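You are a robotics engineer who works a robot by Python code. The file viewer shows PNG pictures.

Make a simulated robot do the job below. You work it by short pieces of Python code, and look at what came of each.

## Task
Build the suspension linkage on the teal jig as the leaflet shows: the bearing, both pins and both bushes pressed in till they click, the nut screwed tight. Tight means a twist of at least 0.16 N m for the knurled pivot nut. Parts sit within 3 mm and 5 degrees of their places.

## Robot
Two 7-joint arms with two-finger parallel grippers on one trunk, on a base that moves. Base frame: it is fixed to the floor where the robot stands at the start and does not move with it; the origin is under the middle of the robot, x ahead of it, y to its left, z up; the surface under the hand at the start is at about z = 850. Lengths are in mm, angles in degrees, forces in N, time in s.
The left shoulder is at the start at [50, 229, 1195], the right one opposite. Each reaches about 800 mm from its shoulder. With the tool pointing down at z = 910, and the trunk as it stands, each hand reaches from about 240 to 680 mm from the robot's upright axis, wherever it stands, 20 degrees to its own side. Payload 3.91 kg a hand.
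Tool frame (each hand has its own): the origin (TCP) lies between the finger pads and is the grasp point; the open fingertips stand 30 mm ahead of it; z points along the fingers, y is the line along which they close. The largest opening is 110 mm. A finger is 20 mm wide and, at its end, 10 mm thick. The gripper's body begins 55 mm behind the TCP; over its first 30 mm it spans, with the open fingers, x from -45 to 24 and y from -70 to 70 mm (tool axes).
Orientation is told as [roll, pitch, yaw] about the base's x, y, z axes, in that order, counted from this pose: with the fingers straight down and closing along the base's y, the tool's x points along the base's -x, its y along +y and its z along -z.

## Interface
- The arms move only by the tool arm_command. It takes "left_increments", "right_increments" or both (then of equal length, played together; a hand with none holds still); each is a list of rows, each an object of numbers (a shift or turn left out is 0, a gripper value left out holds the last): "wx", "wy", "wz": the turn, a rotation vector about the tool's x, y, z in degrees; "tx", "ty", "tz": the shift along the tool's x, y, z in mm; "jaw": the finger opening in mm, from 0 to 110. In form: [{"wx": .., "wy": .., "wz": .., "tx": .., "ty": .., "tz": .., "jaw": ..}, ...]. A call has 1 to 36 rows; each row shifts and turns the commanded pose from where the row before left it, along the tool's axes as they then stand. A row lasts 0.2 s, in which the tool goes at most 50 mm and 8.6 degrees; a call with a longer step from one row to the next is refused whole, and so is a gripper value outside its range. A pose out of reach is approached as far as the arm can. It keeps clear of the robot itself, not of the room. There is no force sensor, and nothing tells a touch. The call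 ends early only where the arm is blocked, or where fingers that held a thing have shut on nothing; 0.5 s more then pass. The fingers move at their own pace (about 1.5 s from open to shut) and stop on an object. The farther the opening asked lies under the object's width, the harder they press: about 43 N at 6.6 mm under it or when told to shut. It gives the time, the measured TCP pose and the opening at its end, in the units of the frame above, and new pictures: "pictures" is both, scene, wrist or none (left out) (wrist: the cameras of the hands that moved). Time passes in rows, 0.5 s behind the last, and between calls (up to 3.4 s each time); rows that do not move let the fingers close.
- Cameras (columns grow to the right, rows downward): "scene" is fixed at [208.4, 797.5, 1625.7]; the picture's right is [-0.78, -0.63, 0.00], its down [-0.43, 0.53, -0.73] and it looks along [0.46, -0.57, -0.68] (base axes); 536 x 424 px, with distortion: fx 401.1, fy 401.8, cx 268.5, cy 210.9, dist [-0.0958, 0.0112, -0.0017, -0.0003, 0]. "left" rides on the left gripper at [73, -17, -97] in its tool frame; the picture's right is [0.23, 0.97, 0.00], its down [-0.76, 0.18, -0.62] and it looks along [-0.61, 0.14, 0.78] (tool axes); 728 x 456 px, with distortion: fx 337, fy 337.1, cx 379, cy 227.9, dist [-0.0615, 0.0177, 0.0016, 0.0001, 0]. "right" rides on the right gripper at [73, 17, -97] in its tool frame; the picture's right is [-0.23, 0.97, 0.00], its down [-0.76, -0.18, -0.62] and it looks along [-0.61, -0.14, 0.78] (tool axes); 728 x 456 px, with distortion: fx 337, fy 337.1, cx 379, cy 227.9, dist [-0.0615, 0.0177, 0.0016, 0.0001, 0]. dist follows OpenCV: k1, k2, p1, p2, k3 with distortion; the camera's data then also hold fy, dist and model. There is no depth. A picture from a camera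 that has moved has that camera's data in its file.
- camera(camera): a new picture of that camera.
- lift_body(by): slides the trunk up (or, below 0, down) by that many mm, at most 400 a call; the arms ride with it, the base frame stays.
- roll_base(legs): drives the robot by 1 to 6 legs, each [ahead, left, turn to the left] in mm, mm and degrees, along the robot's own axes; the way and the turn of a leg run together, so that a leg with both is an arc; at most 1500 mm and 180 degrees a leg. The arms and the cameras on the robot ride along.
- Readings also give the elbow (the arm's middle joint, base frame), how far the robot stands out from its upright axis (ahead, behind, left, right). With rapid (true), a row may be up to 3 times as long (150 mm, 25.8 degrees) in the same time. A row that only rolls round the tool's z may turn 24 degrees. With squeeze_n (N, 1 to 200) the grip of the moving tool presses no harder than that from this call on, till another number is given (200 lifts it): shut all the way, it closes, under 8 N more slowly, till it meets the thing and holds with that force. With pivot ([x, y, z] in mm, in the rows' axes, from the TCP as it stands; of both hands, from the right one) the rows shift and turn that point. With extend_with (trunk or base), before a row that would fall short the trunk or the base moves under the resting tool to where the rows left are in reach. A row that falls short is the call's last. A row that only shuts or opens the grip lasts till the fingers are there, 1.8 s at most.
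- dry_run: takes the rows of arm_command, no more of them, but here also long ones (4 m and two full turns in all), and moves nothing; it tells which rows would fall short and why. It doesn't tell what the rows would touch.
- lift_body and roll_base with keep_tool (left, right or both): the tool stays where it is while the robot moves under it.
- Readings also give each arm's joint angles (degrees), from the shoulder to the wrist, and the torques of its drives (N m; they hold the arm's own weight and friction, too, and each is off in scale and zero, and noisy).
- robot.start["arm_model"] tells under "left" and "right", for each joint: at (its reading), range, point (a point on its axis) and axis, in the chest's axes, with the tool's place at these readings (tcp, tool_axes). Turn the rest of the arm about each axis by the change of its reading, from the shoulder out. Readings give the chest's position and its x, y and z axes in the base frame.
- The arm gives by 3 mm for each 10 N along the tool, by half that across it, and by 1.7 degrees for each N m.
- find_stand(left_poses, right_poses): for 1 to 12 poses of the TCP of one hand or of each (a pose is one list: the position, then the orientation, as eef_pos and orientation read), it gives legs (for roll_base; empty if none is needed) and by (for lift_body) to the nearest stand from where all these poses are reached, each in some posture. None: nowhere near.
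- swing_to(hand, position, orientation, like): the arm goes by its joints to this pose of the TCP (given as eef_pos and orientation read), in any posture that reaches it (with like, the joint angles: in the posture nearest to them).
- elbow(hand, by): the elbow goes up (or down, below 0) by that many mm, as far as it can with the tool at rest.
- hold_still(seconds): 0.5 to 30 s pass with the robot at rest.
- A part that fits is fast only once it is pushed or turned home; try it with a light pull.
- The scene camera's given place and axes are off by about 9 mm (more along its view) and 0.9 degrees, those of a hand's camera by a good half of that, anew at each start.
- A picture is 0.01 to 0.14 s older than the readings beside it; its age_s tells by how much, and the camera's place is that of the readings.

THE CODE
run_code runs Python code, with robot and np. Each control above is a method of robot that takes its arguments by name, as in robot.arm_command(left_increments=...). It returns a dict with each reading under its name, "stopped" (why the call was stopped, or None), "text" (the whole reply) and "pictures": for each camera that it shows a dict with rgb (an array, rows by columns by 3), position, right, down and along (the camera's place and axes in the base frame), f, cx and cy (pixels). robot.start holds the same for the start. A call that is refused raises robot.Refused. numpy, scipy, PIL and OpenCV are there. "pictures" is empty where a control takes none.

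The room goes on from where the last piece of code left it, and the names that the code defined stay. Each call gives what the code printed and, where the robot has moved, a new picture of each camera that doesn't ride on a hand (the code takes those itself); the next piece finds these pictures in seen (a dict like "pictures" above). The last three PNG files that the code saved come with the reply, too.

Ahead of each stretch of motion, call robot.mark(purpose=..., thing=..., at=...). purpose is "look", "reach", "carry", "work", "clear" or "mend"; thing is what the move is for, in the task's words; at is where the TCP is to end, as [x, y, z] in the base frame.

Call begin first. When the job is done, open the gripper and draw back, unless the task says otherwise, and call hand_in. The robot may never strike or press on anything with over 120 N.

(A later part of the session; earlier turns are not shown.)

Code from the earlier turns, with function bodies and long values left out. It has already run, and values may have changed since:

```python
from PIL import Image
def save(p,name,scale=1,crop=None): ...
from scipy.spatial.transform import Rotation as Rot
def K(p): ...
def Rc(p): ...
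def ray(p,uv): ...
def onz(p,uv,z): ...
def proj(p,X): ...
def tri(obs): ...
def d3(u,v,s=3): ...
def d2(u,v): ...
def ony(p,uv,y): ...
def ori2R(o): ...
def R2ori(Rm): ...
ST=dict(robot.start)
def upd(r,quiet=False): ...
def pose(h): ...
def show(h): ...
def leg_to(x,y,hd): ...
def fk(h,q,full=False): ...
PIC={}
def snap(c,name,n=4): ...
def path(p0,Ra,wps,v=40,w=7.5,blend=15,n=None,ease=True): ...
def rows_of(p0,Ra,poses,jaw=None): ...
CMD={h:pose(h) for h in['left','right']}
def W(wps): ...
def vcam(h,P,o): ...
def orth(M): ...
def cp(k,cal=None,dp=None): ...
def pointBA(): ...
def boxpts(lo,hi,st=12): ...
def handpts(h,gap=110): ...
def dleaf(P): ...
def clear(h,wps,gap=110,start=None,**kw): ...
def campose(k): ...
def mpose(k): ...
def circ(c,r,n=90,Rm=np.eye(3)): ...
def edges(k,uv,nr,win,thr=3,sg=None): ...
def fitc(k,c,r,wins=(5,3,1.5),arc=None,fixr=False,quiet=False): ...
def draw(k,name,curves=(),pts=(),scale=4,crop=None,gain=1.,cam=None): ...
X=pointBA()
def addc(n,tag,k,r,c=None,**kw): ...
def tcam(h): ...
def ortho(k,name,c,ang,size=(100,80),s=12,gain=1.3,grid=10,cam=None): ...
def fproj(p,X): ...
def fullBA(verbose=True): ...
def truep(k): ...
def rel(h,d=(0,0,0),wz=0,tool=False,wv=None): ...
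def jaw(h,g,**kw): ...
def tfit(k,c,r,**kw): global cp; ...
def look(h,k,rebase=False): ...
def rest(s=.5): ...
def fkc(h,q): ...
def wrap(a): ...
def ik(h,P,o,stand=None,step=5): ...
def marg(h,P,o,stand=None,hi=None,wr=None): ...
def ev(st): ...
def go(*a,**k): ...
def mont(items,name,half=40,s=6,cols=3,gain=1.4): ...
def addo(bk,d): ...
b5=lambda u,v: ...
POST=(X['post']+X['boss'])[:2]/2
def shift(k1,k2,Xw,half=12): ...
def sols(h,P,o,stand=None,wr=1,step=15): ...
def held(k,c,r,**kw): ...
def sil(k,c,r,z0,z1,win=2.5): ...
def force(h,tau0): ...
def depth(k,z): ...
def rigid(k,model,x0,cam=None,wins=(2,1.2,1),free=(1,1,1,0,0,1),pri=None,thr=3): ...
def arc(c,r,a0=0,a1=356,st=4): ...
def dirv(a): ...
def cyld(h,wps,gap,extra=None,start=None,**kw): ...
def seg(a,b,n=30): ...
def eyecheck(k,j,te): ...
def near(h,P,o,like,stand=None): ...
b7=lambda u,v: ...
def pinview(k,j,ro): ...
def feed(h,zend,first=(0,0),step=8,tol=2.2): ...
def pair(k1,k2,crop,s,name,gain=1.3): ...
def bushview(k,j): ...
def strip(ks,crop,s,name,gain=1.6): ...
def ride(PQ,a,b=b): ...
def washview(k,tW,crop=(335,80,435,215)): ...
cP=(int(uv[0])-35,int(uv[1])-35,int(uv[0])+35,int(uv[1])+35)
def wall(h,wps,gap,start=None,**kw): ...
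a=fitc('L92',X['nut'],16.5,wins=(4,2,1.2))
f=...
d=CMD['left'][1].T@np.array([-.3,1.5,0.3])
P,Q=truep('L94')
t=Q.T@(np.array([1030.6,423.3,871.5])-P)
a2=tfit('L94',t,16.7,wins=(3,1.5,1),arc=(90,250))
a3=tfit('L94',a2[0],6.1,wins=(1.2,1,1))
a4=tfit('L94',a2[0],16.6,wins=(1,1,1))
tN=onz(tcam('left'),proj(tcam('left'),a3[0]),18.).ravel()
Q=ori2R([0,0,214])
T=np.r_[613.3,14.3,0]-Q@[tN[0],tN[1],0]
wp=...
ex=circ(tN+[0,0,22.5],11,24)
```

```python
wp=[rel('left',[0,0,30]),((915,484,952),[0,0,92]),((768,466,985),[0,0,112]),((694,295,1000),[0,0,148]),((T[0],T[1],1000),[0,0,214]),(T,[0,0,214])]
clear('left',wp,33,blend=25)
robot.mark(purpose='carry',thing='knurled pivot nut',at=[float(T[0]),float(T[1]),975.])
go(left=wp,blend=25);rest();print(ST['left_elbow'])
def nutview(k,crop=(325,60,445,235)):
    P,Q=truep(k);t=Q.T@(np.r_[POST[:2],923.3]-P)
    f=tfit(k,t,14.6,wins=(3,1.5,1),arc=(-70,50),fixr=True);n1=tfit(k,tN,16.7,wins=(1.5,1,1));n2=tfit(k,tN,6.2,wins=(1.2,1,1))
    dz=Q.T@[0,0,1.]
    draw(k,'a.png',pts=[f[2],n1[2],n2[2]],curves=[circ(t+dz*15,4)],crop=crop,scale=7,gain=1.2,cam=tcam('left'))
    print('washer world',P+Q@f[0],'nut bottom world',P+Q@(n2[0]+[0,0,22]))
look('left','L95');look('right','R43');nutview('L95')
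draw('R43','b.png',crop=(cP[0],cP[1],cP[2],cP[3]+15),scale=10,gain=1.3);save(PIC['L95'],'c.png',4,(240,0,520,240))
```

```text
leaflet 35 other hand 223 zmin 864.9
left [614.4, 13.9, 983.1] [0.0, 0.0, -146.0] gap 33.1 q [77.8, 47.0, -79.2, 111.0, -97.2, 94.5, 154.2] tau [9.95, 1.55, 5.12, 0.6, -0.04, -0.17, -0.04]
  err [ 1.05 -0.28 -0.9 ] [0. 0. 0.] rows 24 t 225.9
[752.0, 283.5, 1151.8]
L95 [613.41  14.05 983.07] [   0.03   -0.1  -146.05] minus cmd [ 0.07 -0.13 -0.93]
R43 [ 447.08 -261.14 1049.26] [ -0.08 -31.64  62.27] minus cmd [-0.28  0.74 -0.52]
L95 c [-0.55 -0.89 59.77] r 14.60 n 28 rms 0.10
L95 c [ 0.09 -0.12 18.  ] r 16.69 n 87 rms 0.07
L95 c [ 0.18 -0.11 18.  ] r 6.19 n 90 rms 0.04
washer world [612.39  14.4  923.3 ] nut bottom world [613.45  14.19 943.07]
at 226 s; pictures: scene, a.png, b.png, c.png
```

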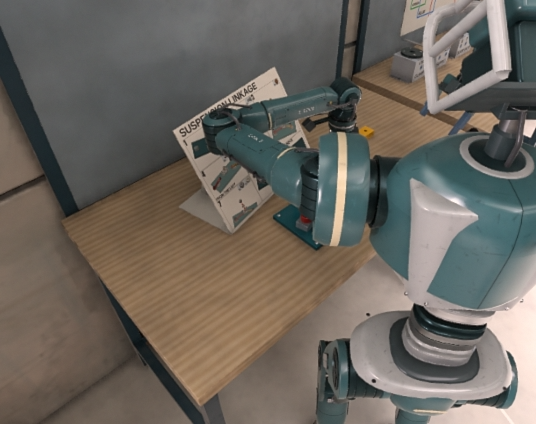

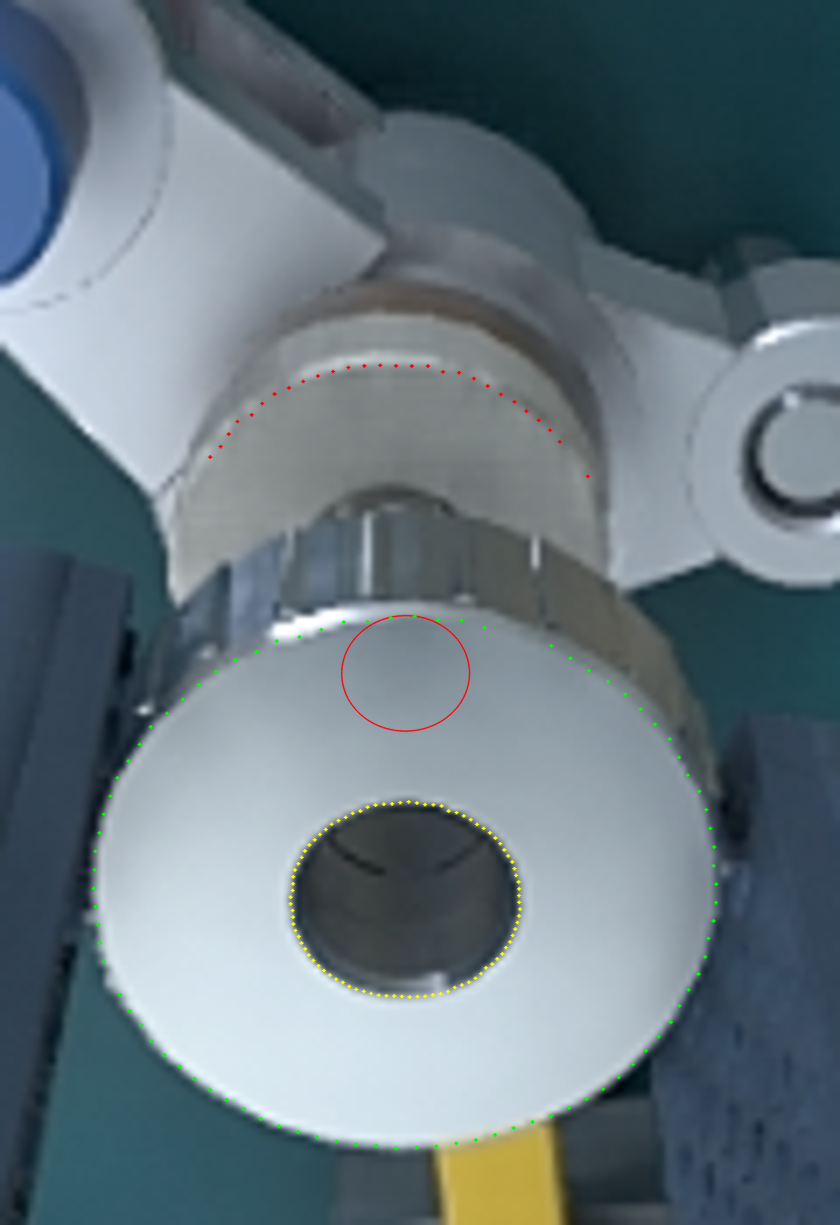

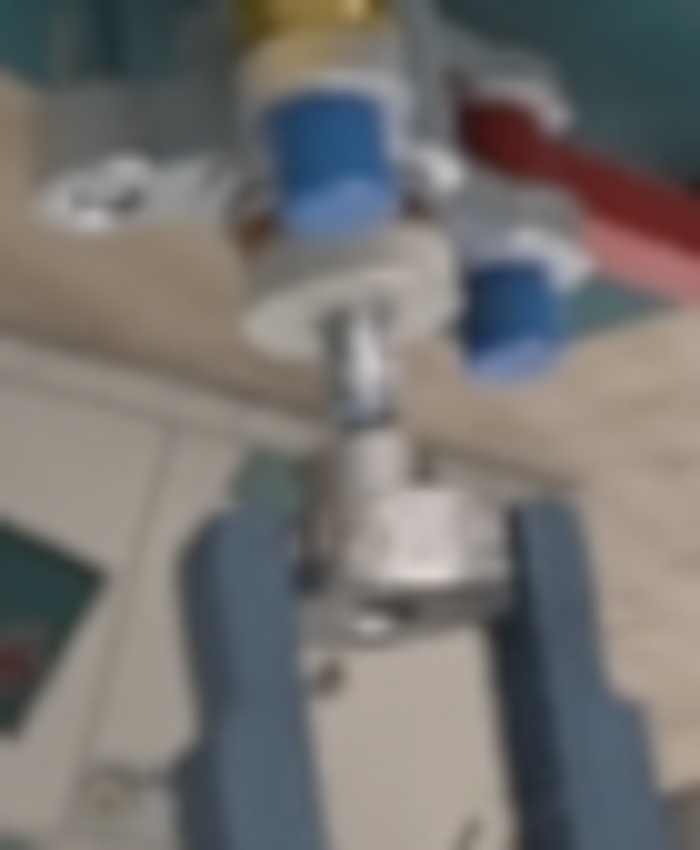

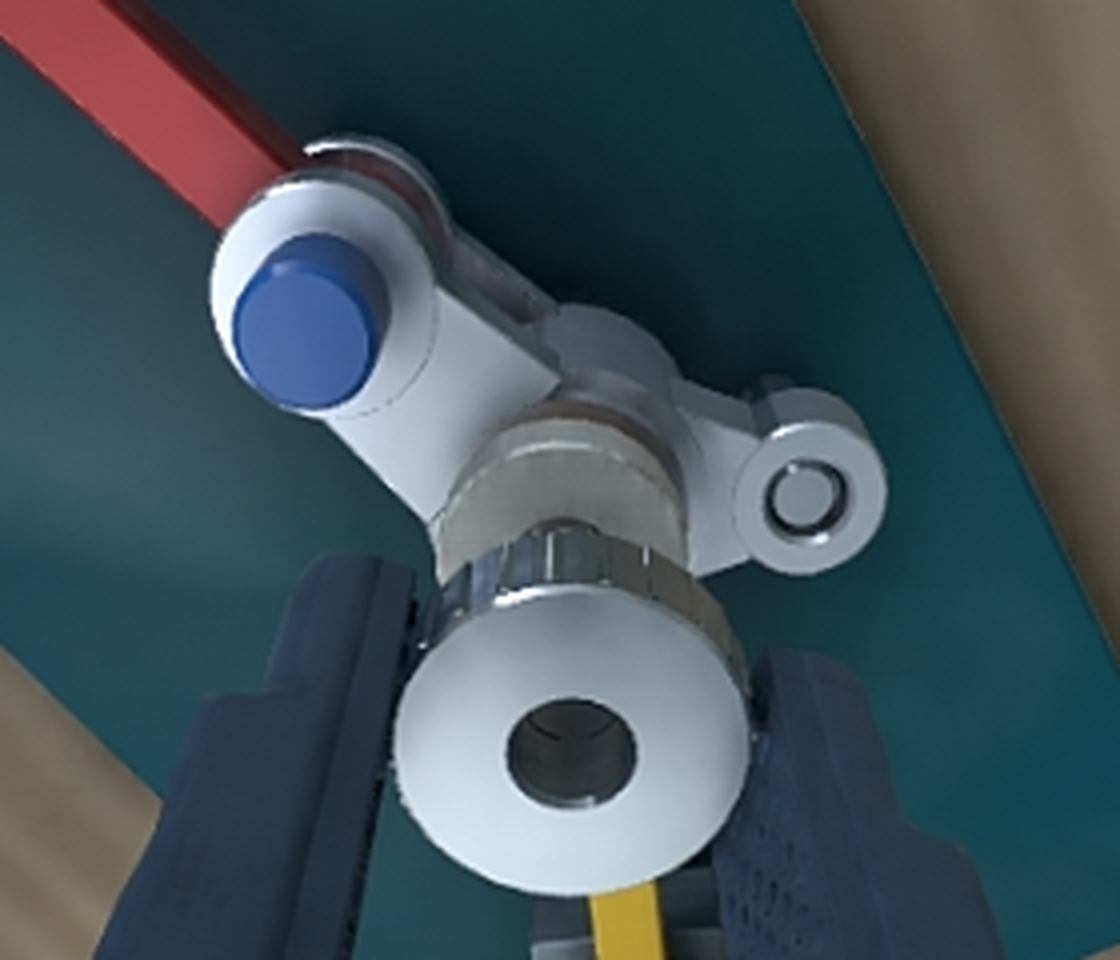

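```python
fitc('L95',X['dow'],4,wins=(2,1,1))
tau0=np.array(ST['left_joint torques'])
go(left=[rel('left',[-.8,.1,-3]),rel('left',[-.8,.1,-9])],v=3.2,blend=0,ease=False)
for i in range(5):
    if pose('left')[0][2]-CMD['left'][0][2]>1.0 or pose('left')[0][2]<964.5: break
    go(left=[rel('left',[0,0,-2.5])],v=3.2,blend=0,ease=False)
print(force('left',tau0))
look('left','L96');look('right','R44')
cN=(cP[0],cP[1],cP[2],cP[3]+15)
pair('L95','L96',(315,70,455,230),5,'a.png',gain=1.2);pair('R43','R44',cN,9,'b.png')
```

```text
L95 c [636.6   -7.34 899.26] r 4.08 n 74 rms 0.16
left [612.0, 12.5, 973.3] [0.0, -0.1, -146.0] gap 33.1 q [76.8, 46.7, -79.8, 110.8, -98.2, 93.6, 154.2] tau [10.22, 0.92, 5.24, 0.98, -0.01, 0.0, 0.02]
  err [-0.55 -1.78 -1.7 ] [-0.06  0.08  0.  ] rows 3 t 227.2
left [612.7, 13.6, 970.7] [0.0, -0.1, -146.0] gap 33.1 q [76.6, 46.7, -79.9, 110.8, -98.5, 93.4, 154.1] tau [9.87, 0.67, 5.35, 0.9, 0.0, -0.06, -0.02]
  err [ 0.15 -0.68 -1.8 ] [-0.06  0.08  0.  ] rows 1 t 227.7
left [612.2, 14.5, 969.6] [-0.1, 0.0, -146.0] gap 33.1 q [76.4, 46.7, -80.1, 110.7, -98.7, 93.2, 154.1] tau [10.53, 0.57, 5.45, 0.58, 0.03, 0.07, -0.05]
  err [-0.35  0.22 -0.4 ] [0.08 0.06 0.  ] rows 1 t 228.3
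left [612.2, 14.5, 969.6] [-0.1, 0.0, -146.0] gap 32.8 q [76.3, 46.7, -80.1, 110.5, -98.7, 93.2, 154.0] tau [8.88, 0.45, 4.39, -0.61, -0.37, -0.61, -0.05]
  err [-0.35  0.22  2.1 ] [0.08 0.06 0.  ] rows 1 t 228.6
[-0.58  6.43  7.68]
L96 [612.36  14.01 969.31] [  -0.05   -0.05 -146.02] minus cmd [-0.19 -0.27  1.81]
R44 [ 446.68 -260.65 1049.85] [ -0.11 -31.63  62.29] minus cmd [-0.67  1.23  0.07]
at 229 s; pictures: scene, a.png, b.png
```

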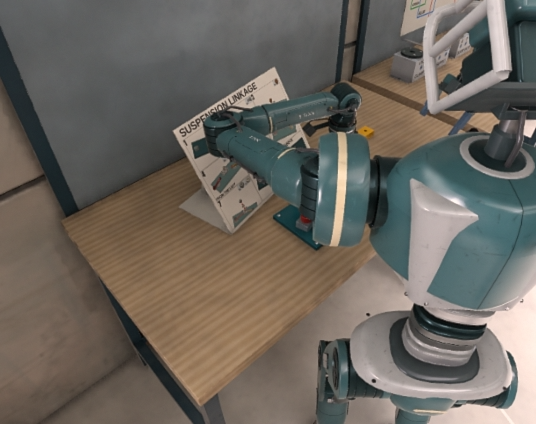

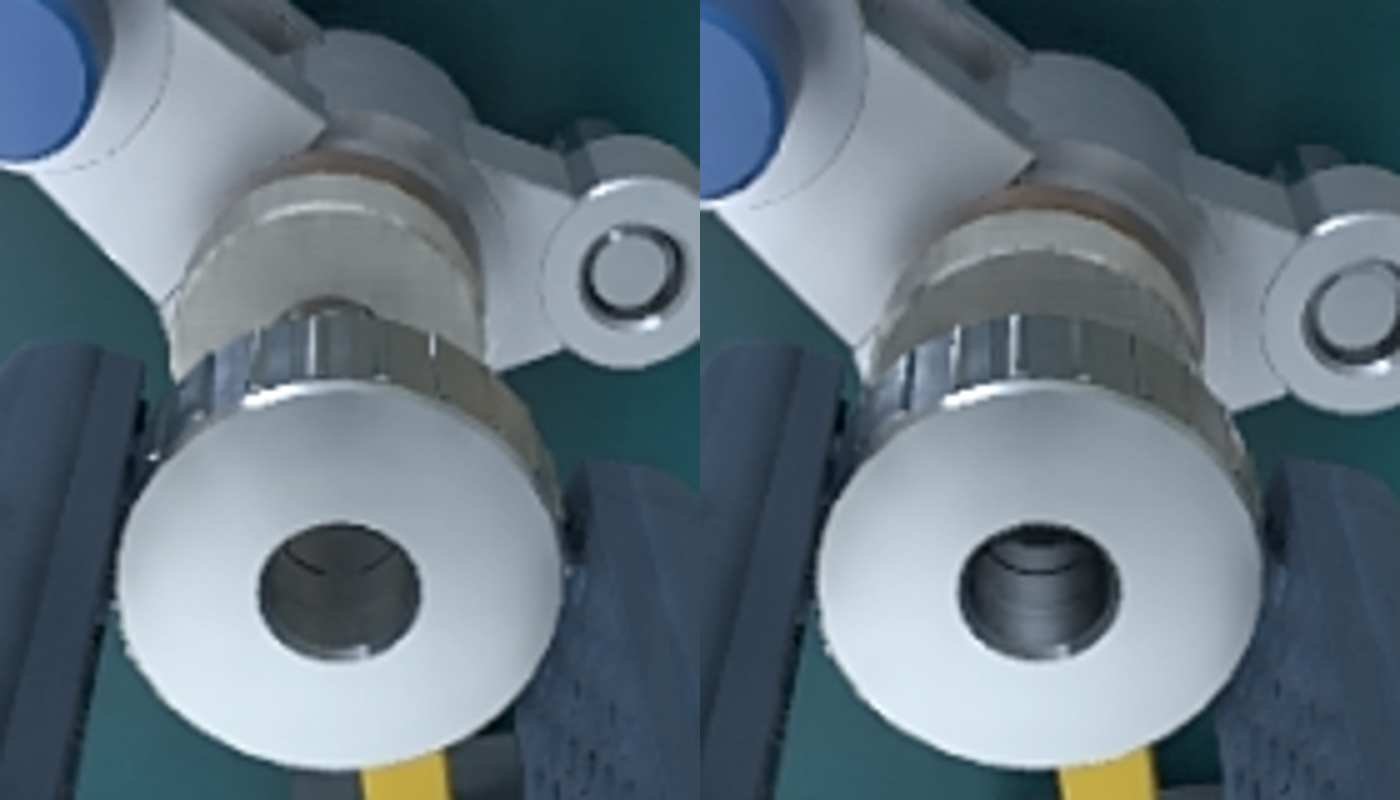

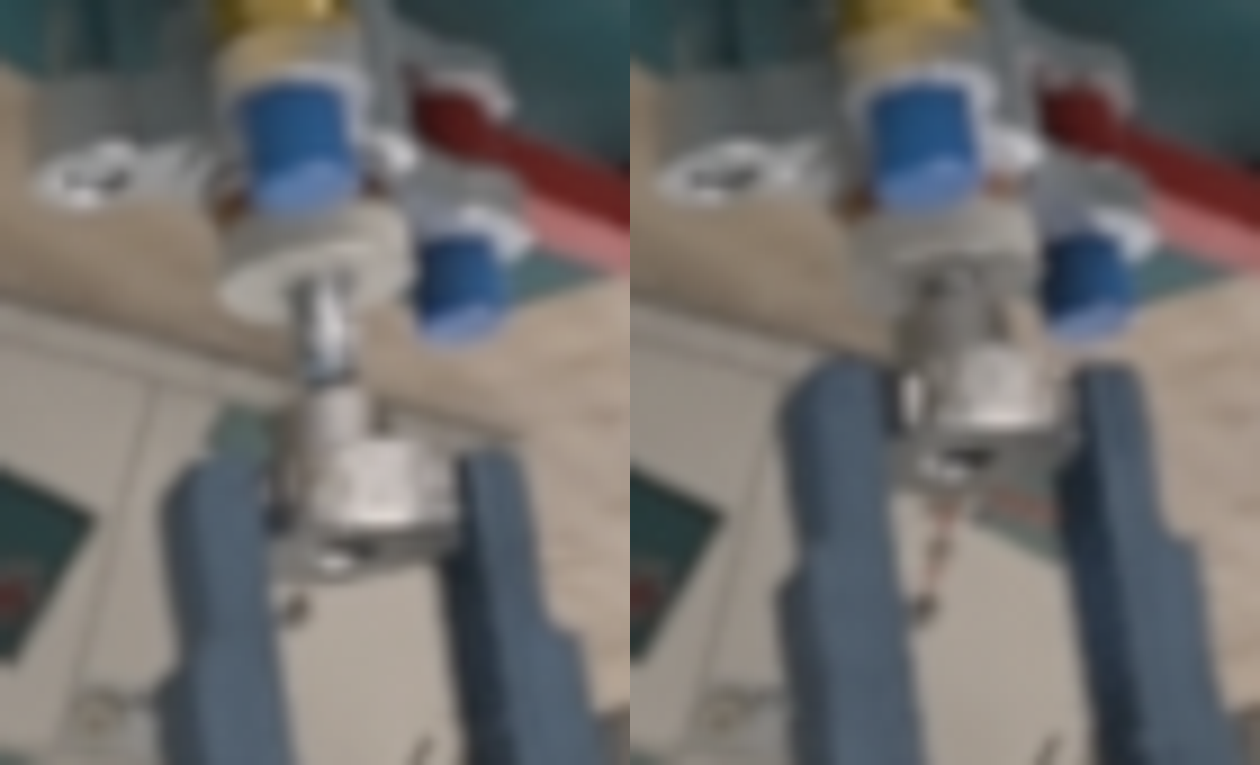

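```python
def spin(deg,dz=0,step=22,jaw_=None,pre=(),post=(),dxy=(0,0),**kw):
    n=int(np.ceil(abs(deg)/step));rows=list(pre);P,Q=CMD['left']
    for i in range(n):
        t=Q.T@np.array([dxy[0]/n,dxy[1]/n,-dz/n]);rows.append(dict(wz=deg/n,tz=float(dz/n)) if not any(dxy) else dict(wz=deg/n,tx=float(t[0]),ty=float(t[1]),tz=float(t[2])))
        P=P+Q@t;Q=Q@Rot.from_euler('z',deg/n,degrees=True).as_matrix()
    rows+=list(post)
    r=robot.dry_run(left_increments=rows)
    if 'every row is in reach' not in r['text']: raise RuntimeError(r['text'])
    r=upd(robot.arm_command(left_increments=rows,**kw));CMD['left']=(P,Q);show('left');p,Rm=pose('left')
    print('  err',p-P,Rot.from_matrix(Rm@Q.T).as_rotvec(degrees=True),'t',ST['t'],ST["left joints allow a turn about the tool's z of"])
    if r.get('stopped'):print(r['text'])
    return r
print(ST["left joints allow a turn about the tool's z of"])
robot.mark(purpose='work',thing='knurled pivot nut (screw on)',at=[612.5,14.2,967.])
try:
    spin(312,dz=2)
    look('left','L97');look('right','R45')
    pair('L96','L97',(315,70,455,230),5,'a.png',gain=1.2);pair('R44','R45',cN,9,'b.png')
except robot.Refused as e: print('refused',e)
```

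```text
[320.0, -20.0]
left [612.0, 13.5, 967.9] [0.2, -0.2, -97.7] gap 32.8 q [84.8, 47.3, -90.5, 110.9, -95.1, 87.1, -156.8] tau [8.74, -0.09, 4.12, 0.81, 0.16, 0.07, -0.07]
  err [-0.55 -0.78  2.4 ] [-0.23 -0.17  0.3 ] t 232.0 [10.0, -330.0]
L97 [612.59  13.48 968.12] [  0.19  -0.22 -97.67] minus cmd [ 0.05 -0.8   2.62]
R45 [ 446.98 -261.14 1049.46] [ -0.08 -31.64  62.27] minus cmd [-0.38  0.74 -0.32]
at 232 s; pictures: scene, a.png, b.png
```

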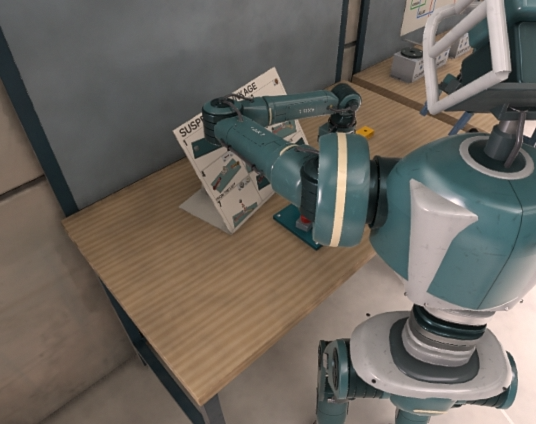

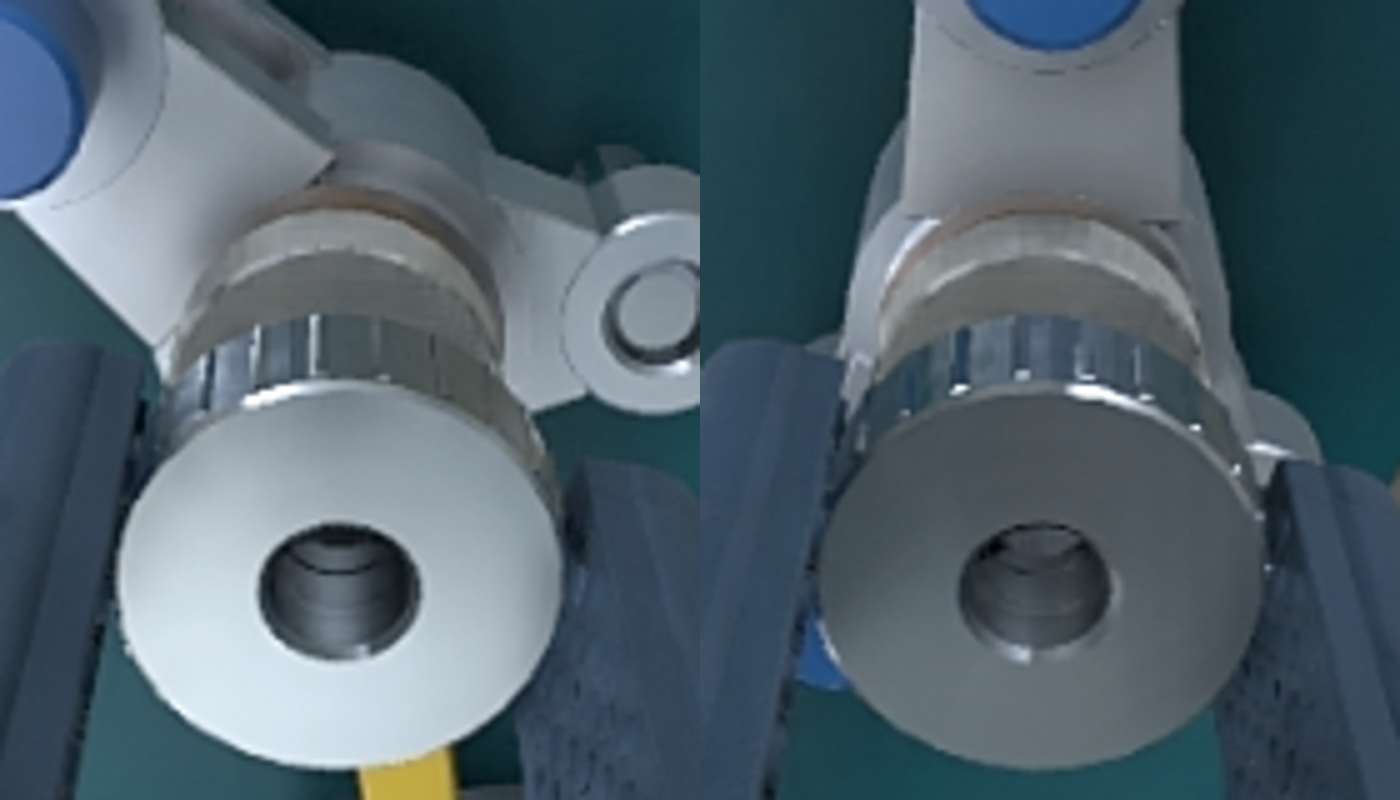

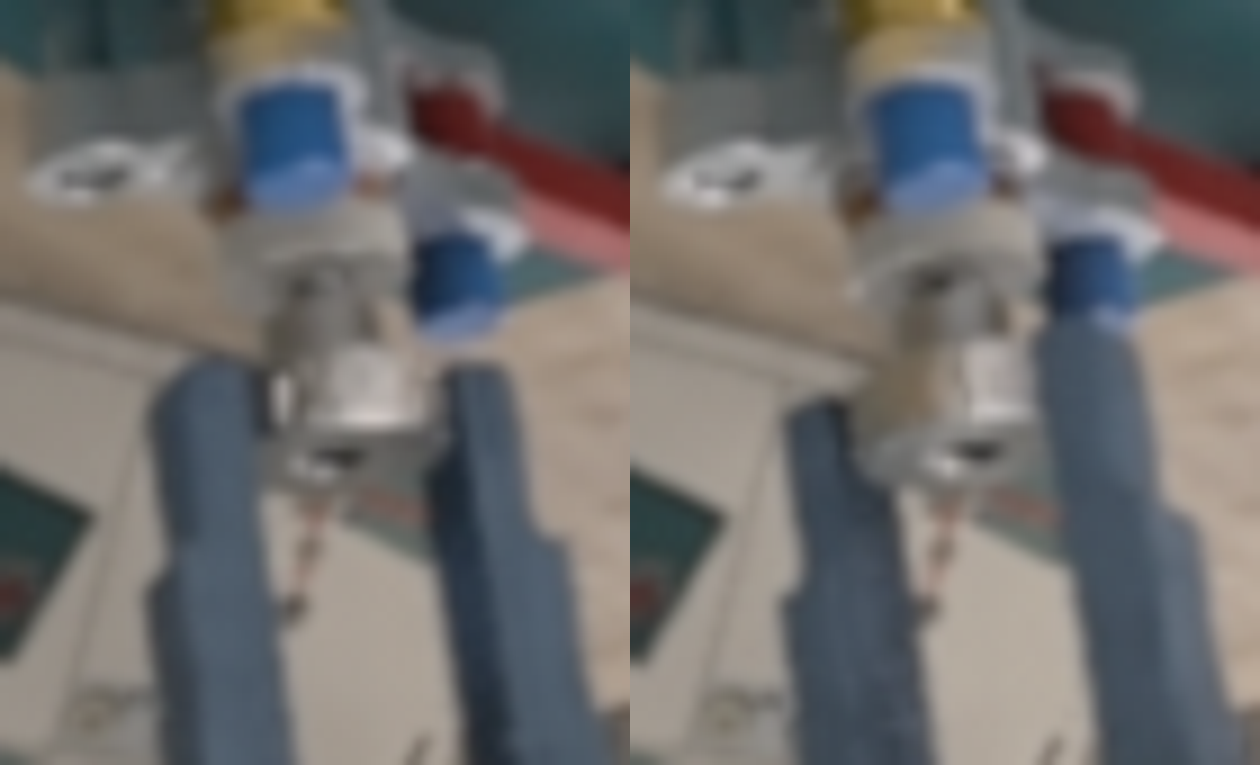

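```python
def regrip(deg=316,dz=0):
    return spin(-deg,dz=dz,step=23,pre=[{'jaw':46}],post=[{},{'jaw':0}])
robot.mark(purpose='work',thing='knurled pivot nut (screw down)',at=[612.5,14.2,966.])
regrip(314,dz=-1.5);look('left','L98')
spin(316,dz=1.3,step=23)
look('left','L99');look('right','R46')
strip(['L97','L98','L99'],(325,90,445,235),4,'a.png',gain=1.3);pair('R45','R46',cN,9,'b.png')
```

```text
left [612.8, 14.5, 966.8] [0.2, 0.2, -143.9] gap 33.3 q [75.9, 46.6, -80.0, 110.8, -99.3, 93.3, 156.3] tau [10.09, 1.57, 5.03, 1.1, 0.04, -0.03, -0.02]
  err [ 0.25  0.22 -0.2 ] [-0.04 -0.28  0.1 ] t 236.8 [330.0, -10.0]
L98 [612.84  13.7  966.18] [   0.19    0.26 -143.89] minus cmd [ 0.29 -0.58 -0.82]
left [612.5, 13.1, 964.9] [-0.2, 0.0, -100.1] gap 33.3 q [84.3, 47.2, -90.5, 110.5, -95.2, 86.9, -159.5] tau [10.7, 0.94, 5.52, -0.24, -0.3, -0.28, -0.06]
  err [-0.05 -1.18 -0.8 ] [ 0.03  0.2  -0.1 ] t 240.1 [10.0, -330.0]
L99 [612.37  13.13 964.41] [  -0.15    0.02 -100.04] minus cmd [-0.17 -1.15 -1.29]
R46 [ 446.79 -260.95 1049.61] [ -0.09 -31.64  62.28] minus cmd [-0.57  0.93 -0.18]
at 240 s; pictures: scene, a.png, b.png
```

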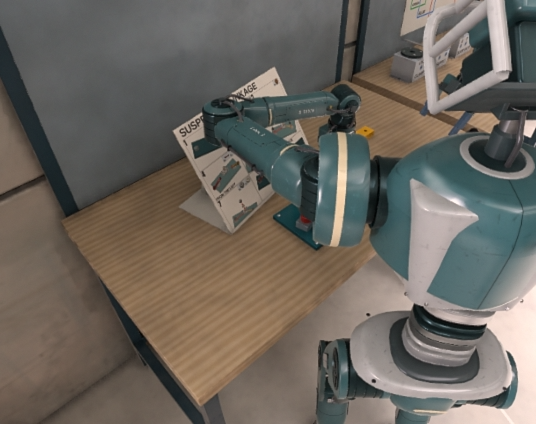

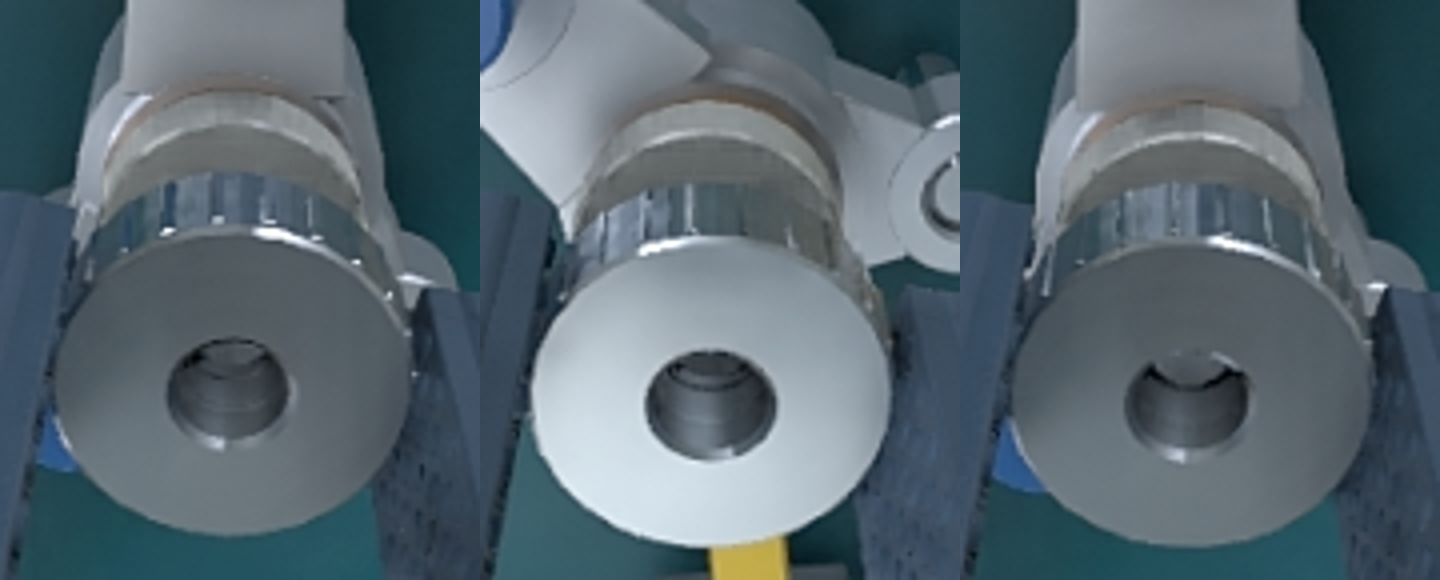

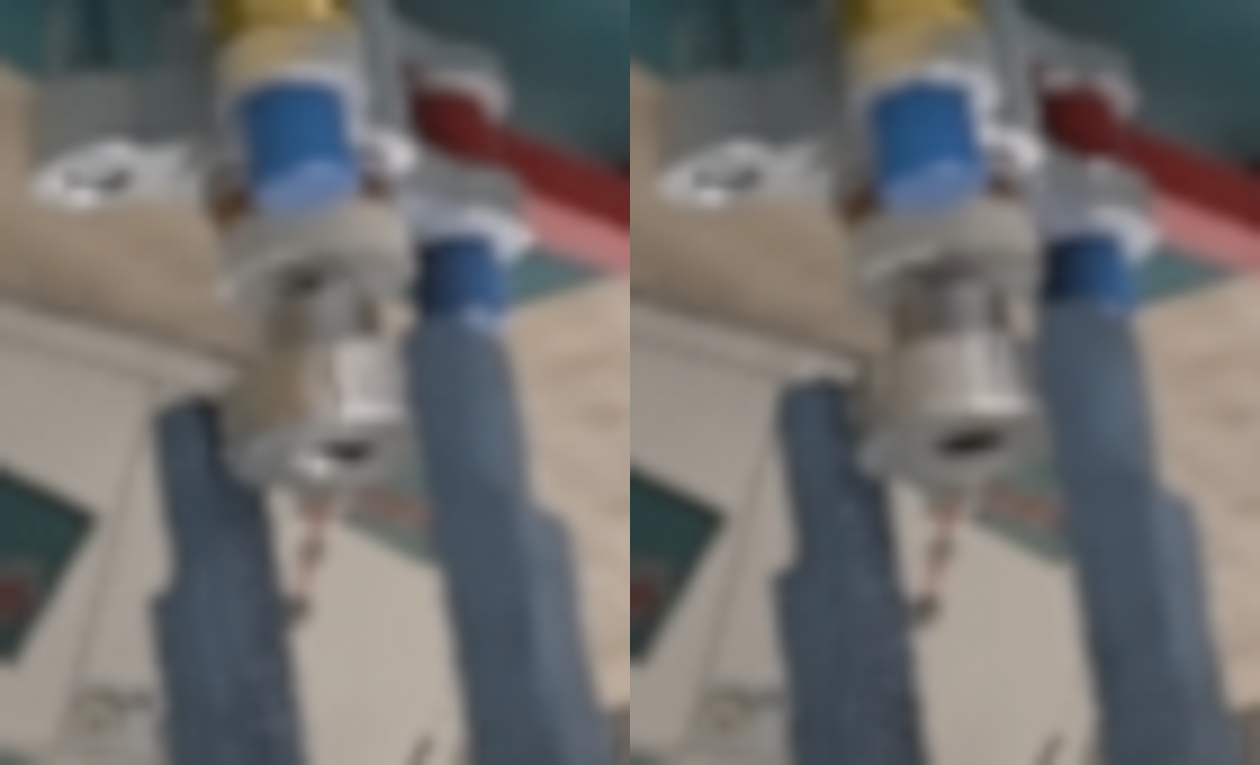

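```python
ims=[]
for kr,top in(('R43',983.07-18),('R46',968.0-18-1.8)):
    c=np.array([612.9,14.1,0]);cv=[circ(c+[0,0,923.3],15),circ(c+[0,0,top],17),circ(c+[0,0,top-12],17),circ(c+[0,0,top-22],10)]
    draw(kr,'t.png',curves=cv,crop=(cP[0]+15,cP[1]+15,cP[2]-10,cP[3]),scale=10,gain=1.0);ims.append(np.array(Image.open('t.png')))
    draw(kr,'t.png',crop=(cP[0]+15,cP[1]+15,cP[2]-10,cP[3]),scale=10,gain=1.0);ims.append(np.array(Image.open('t.png')))
Image.fromarray(np.hstack(ims)).save('a.png')
strip(['L96','L97','L98','L99'],(362,170,404,210),10,'b.png',gain=1.6)
```

```text
at 240 s; pictures: t.png, a.png, b.png
```

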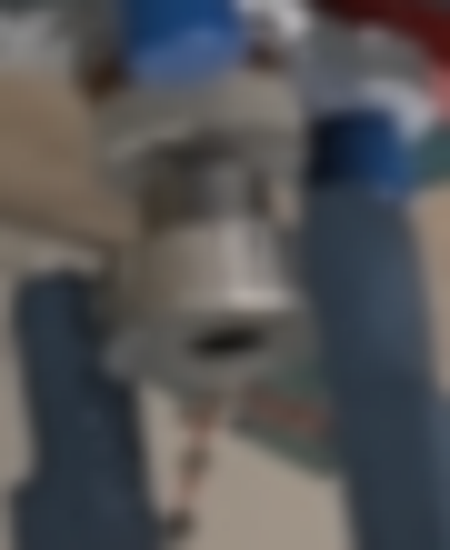

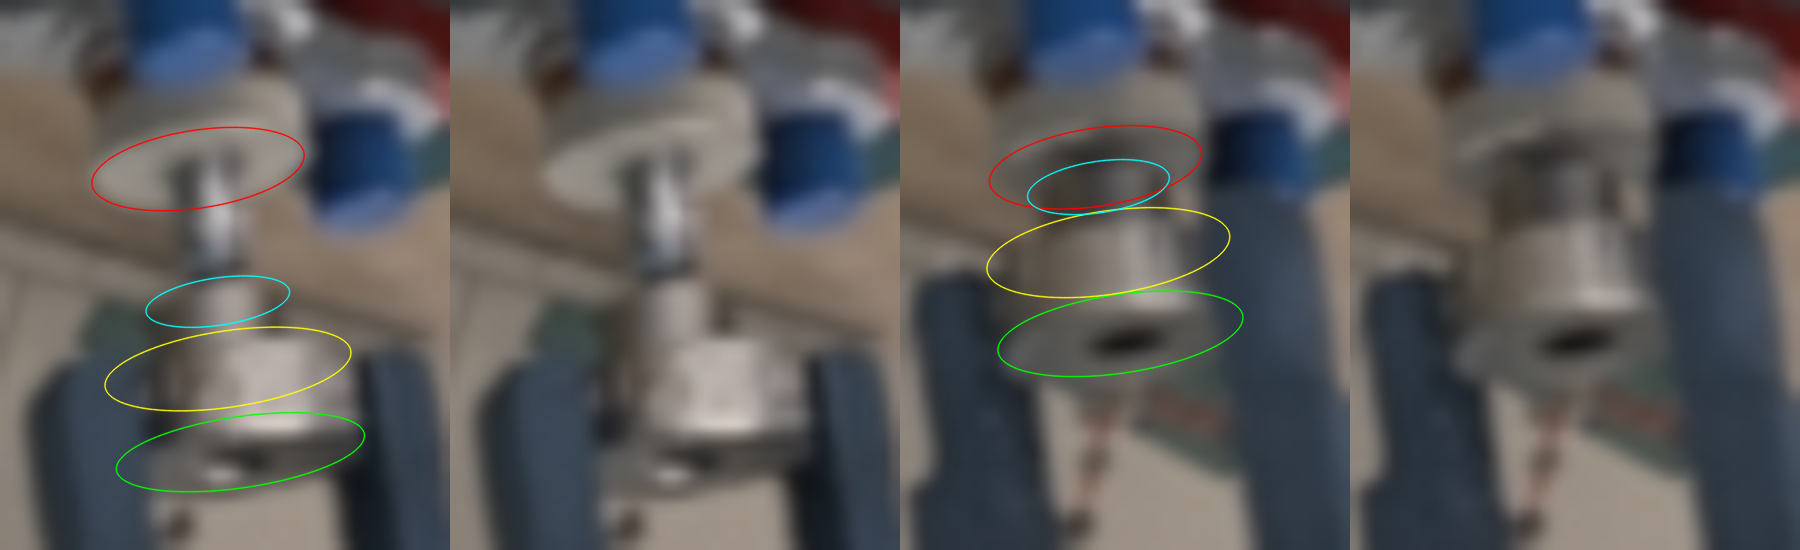

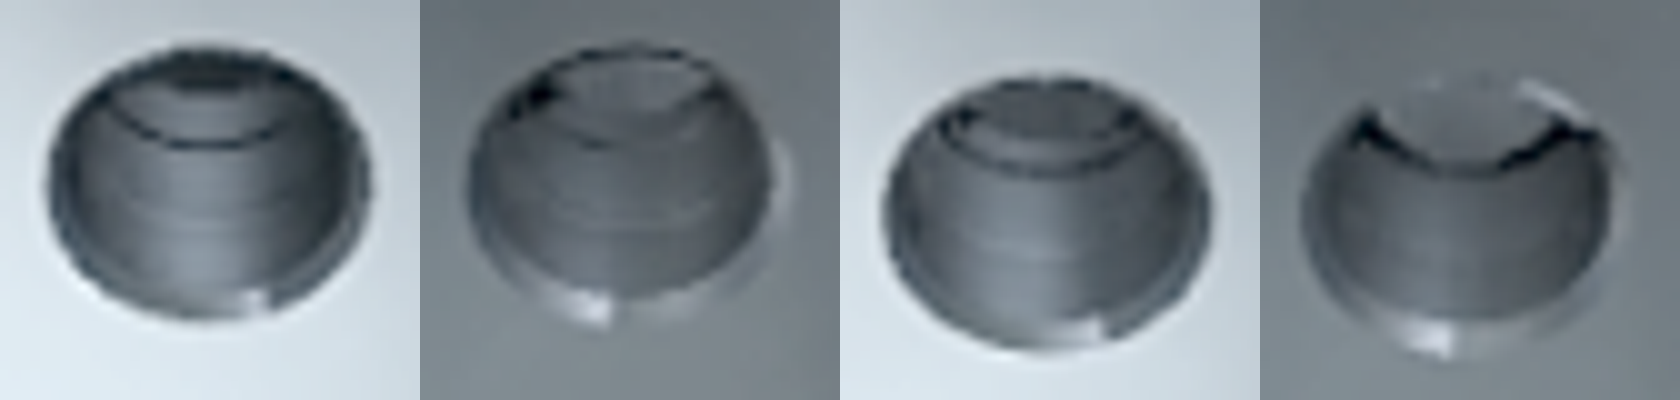

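```python
robot.mark(purpose='work',thing='knurled pivot nut (screw down)',at=[612.5,14.2,963.5])
regrip(316,dz=0);look('left','L100')
spin(316,dz=1.7,step=23)
look('left','L101');look('right','R47')
strip(['L99','L100','L101'],(325,90,445,235),4,'a.png',gain=1.3);pair('R46','R47',cN,9,'b.png')
```

```text
left [612.7, 14.0, 965.5] [0.3, 0.0, -144.0] gap 32.7 q [76.5, 46.8, -80.8, 110.8, -99.1, 92.5, 156.3] tau [9.92, 1.08, 4.95, 1.07, 0.04, 0.05, 0.0]
  err [ 0.15 -0.28 -0.2 ] [-0.24 -0.18  0.  ] t 244.9 [330.0, -10.0]
L100 [612.47  14.14 965.22] [   0.22   -0.   -143.96] minus cmd [-0.07 -0.14 -0.48]
left [614.1, 13.4, 964.6] [0.1, 0.0, -100.0] gap 32.9 q [85.3, 47.1, -91.7, 110.6, -94.9, 86.3, -159.1] tau [9.33, -0.08, 4.96, 0.26, -0.08, -0.08, -0.08]
  err [ 1.55 -0.88  0.6 ] [-0.02 -0.1   0.  ] t 248.1 [10.0, -330.0]
L101 [613.81  13.61 963.94] [   0.09   -0.06 -100.01] minus cmd [ 1.27 -0.67 -0.06]
R47 [ 446.79 -261.05 1049.36] [ -0.08 -31.64  62.22] minus cmd [-0.57  0.83 -0.42]
at 248 s; pictures: scene, a.png, b.png
```

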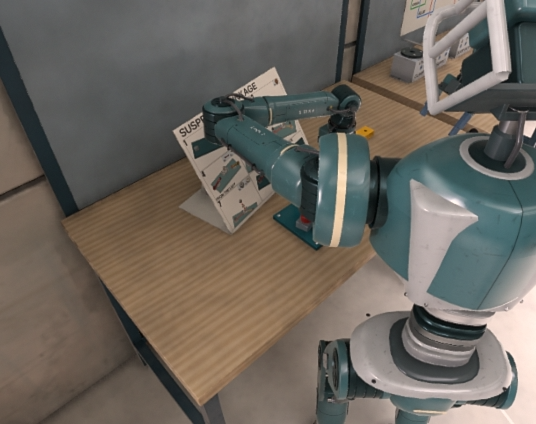

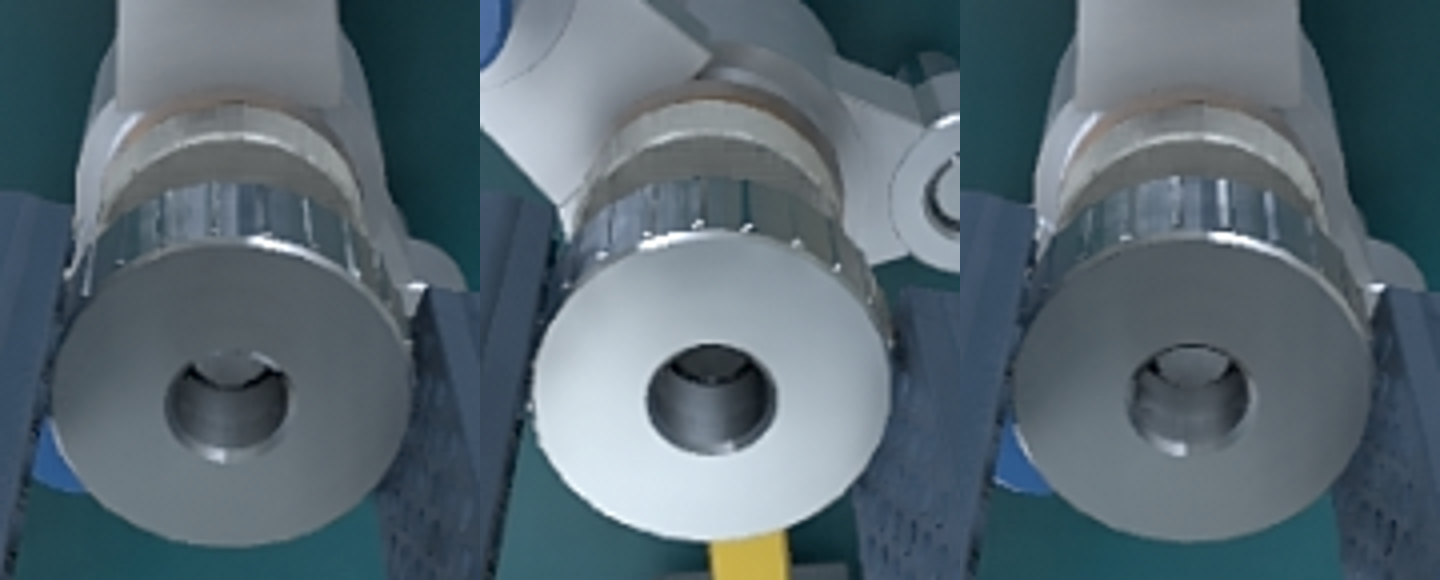

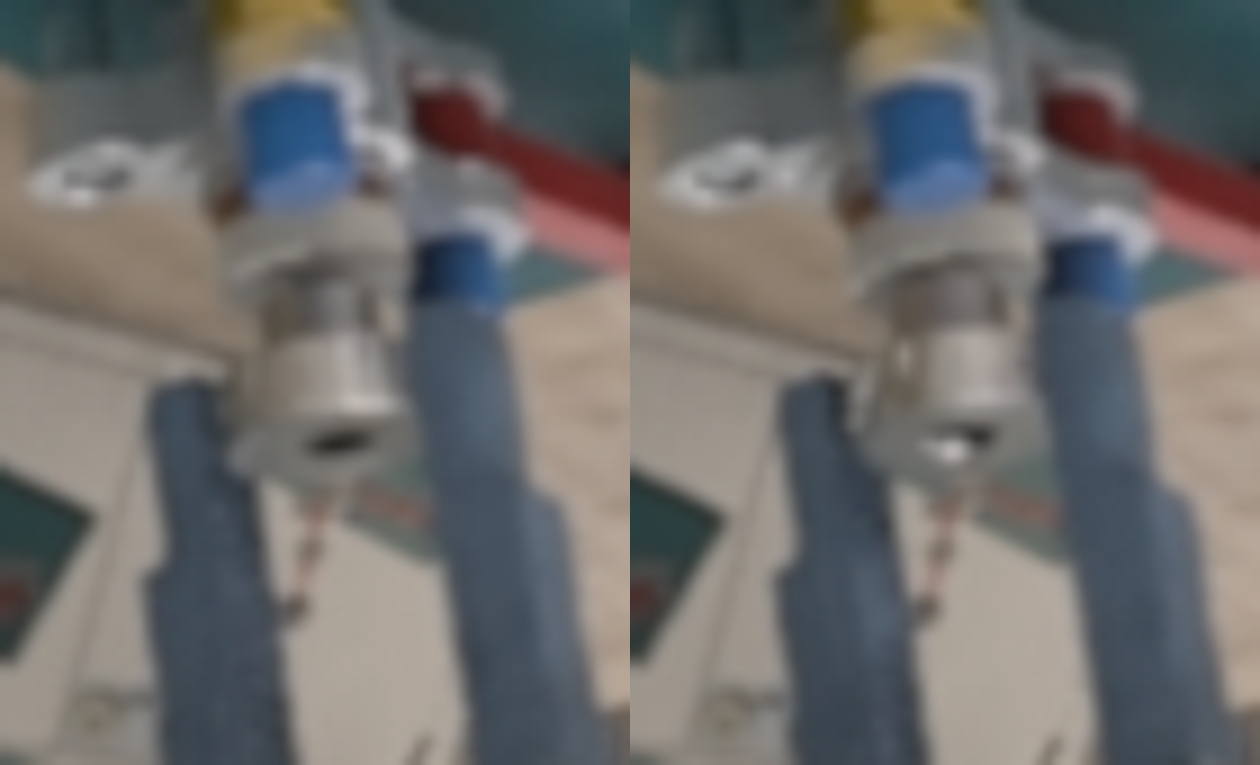

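```python
robot.mark(purpose='work',thing='knurled pivot nut (screw down)',at=[612.5,14.2,962.5])
spin(-316,dz=0,step=23,pre=[{'jaw':46}],post=[{},{'jaw':0}],squeeze_n=22);look('left','L102')
spin(158,dz=.65,step=23);look('left','L103')
if abs(ST['left_joint torques'][6])<.16:
    spin(158,dz=.65,step=23)
look('left','L104');look('right','R48')
strip(['L102','L103','L104'],(325,90,445,235),4,'a.png',gain=1.3);pair('R47','R48',cN,9,'b.png')
```

```text
left [612.2, 13.7, 963.2] [0.0, 0.2, -144.1] gap 31.9 q [75.6, 46.4, -80.2, 110.5, -99.5, 93.0, 156.0] tau [10.61, 1.35, 5.5, -0.04, -0.27, -0.14, -0.01]
  err [-0.35 -0.58 -0.8 ] [ 0.12 -0.16 -0.1 ] t 252.9 [330.0, -10.0]
L102 [611.99  13.84 963.4 ] [  -0.01    0.18 -144.08] minus cmd [-0.56 -0.44 -0.6 ]
left [612.6, 16.3, 963.2] [0.1, -0.4, 58.4] gap 31.9 q [80.2, 47.0, -86.0, 110.4, -97.2, 89.7, -1.4] tau [10.84, 0.19, 5.44, -0.04, -0.3, -1.04, -0.08]
  err [ 0.05  2.02 -0.15] [ 0.39 -0.13  0.4 ] t 254.8 [170.0, -170.0]
L103 [613.22  15.49 962.93] [ 0.08 -0.41 58.33] minus cmd [ 0.67  1.21 -0.42]
left [613.1, 13.6, 961.7] [0.1, -0.2, -100.0] gap 31.9 q [83.7, 47.2, -90.3, 110.6, -95.9, 86.8, -159.1] tau [9.69, 1.16, 4.81, 1.71, 0.34, 0.26, -0.05]
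  err [ 0.55 -0.68 -1.  ] [-0.21 -0.06  0.  ] t 256.5 [10.0, -330.0]
L104 [612.99  13.22 961.87] [  0.08  -0.22 -99.93] minus cmd [ 0.44 -1.06 -0.83]
R48 [ 447.12 -261.33 1049.17] [ -0.07 -31.65  62.22] minus cmd [-0.24  0.55 -0.61]
at 257 s; pictures: scene, a.png, b.png
```

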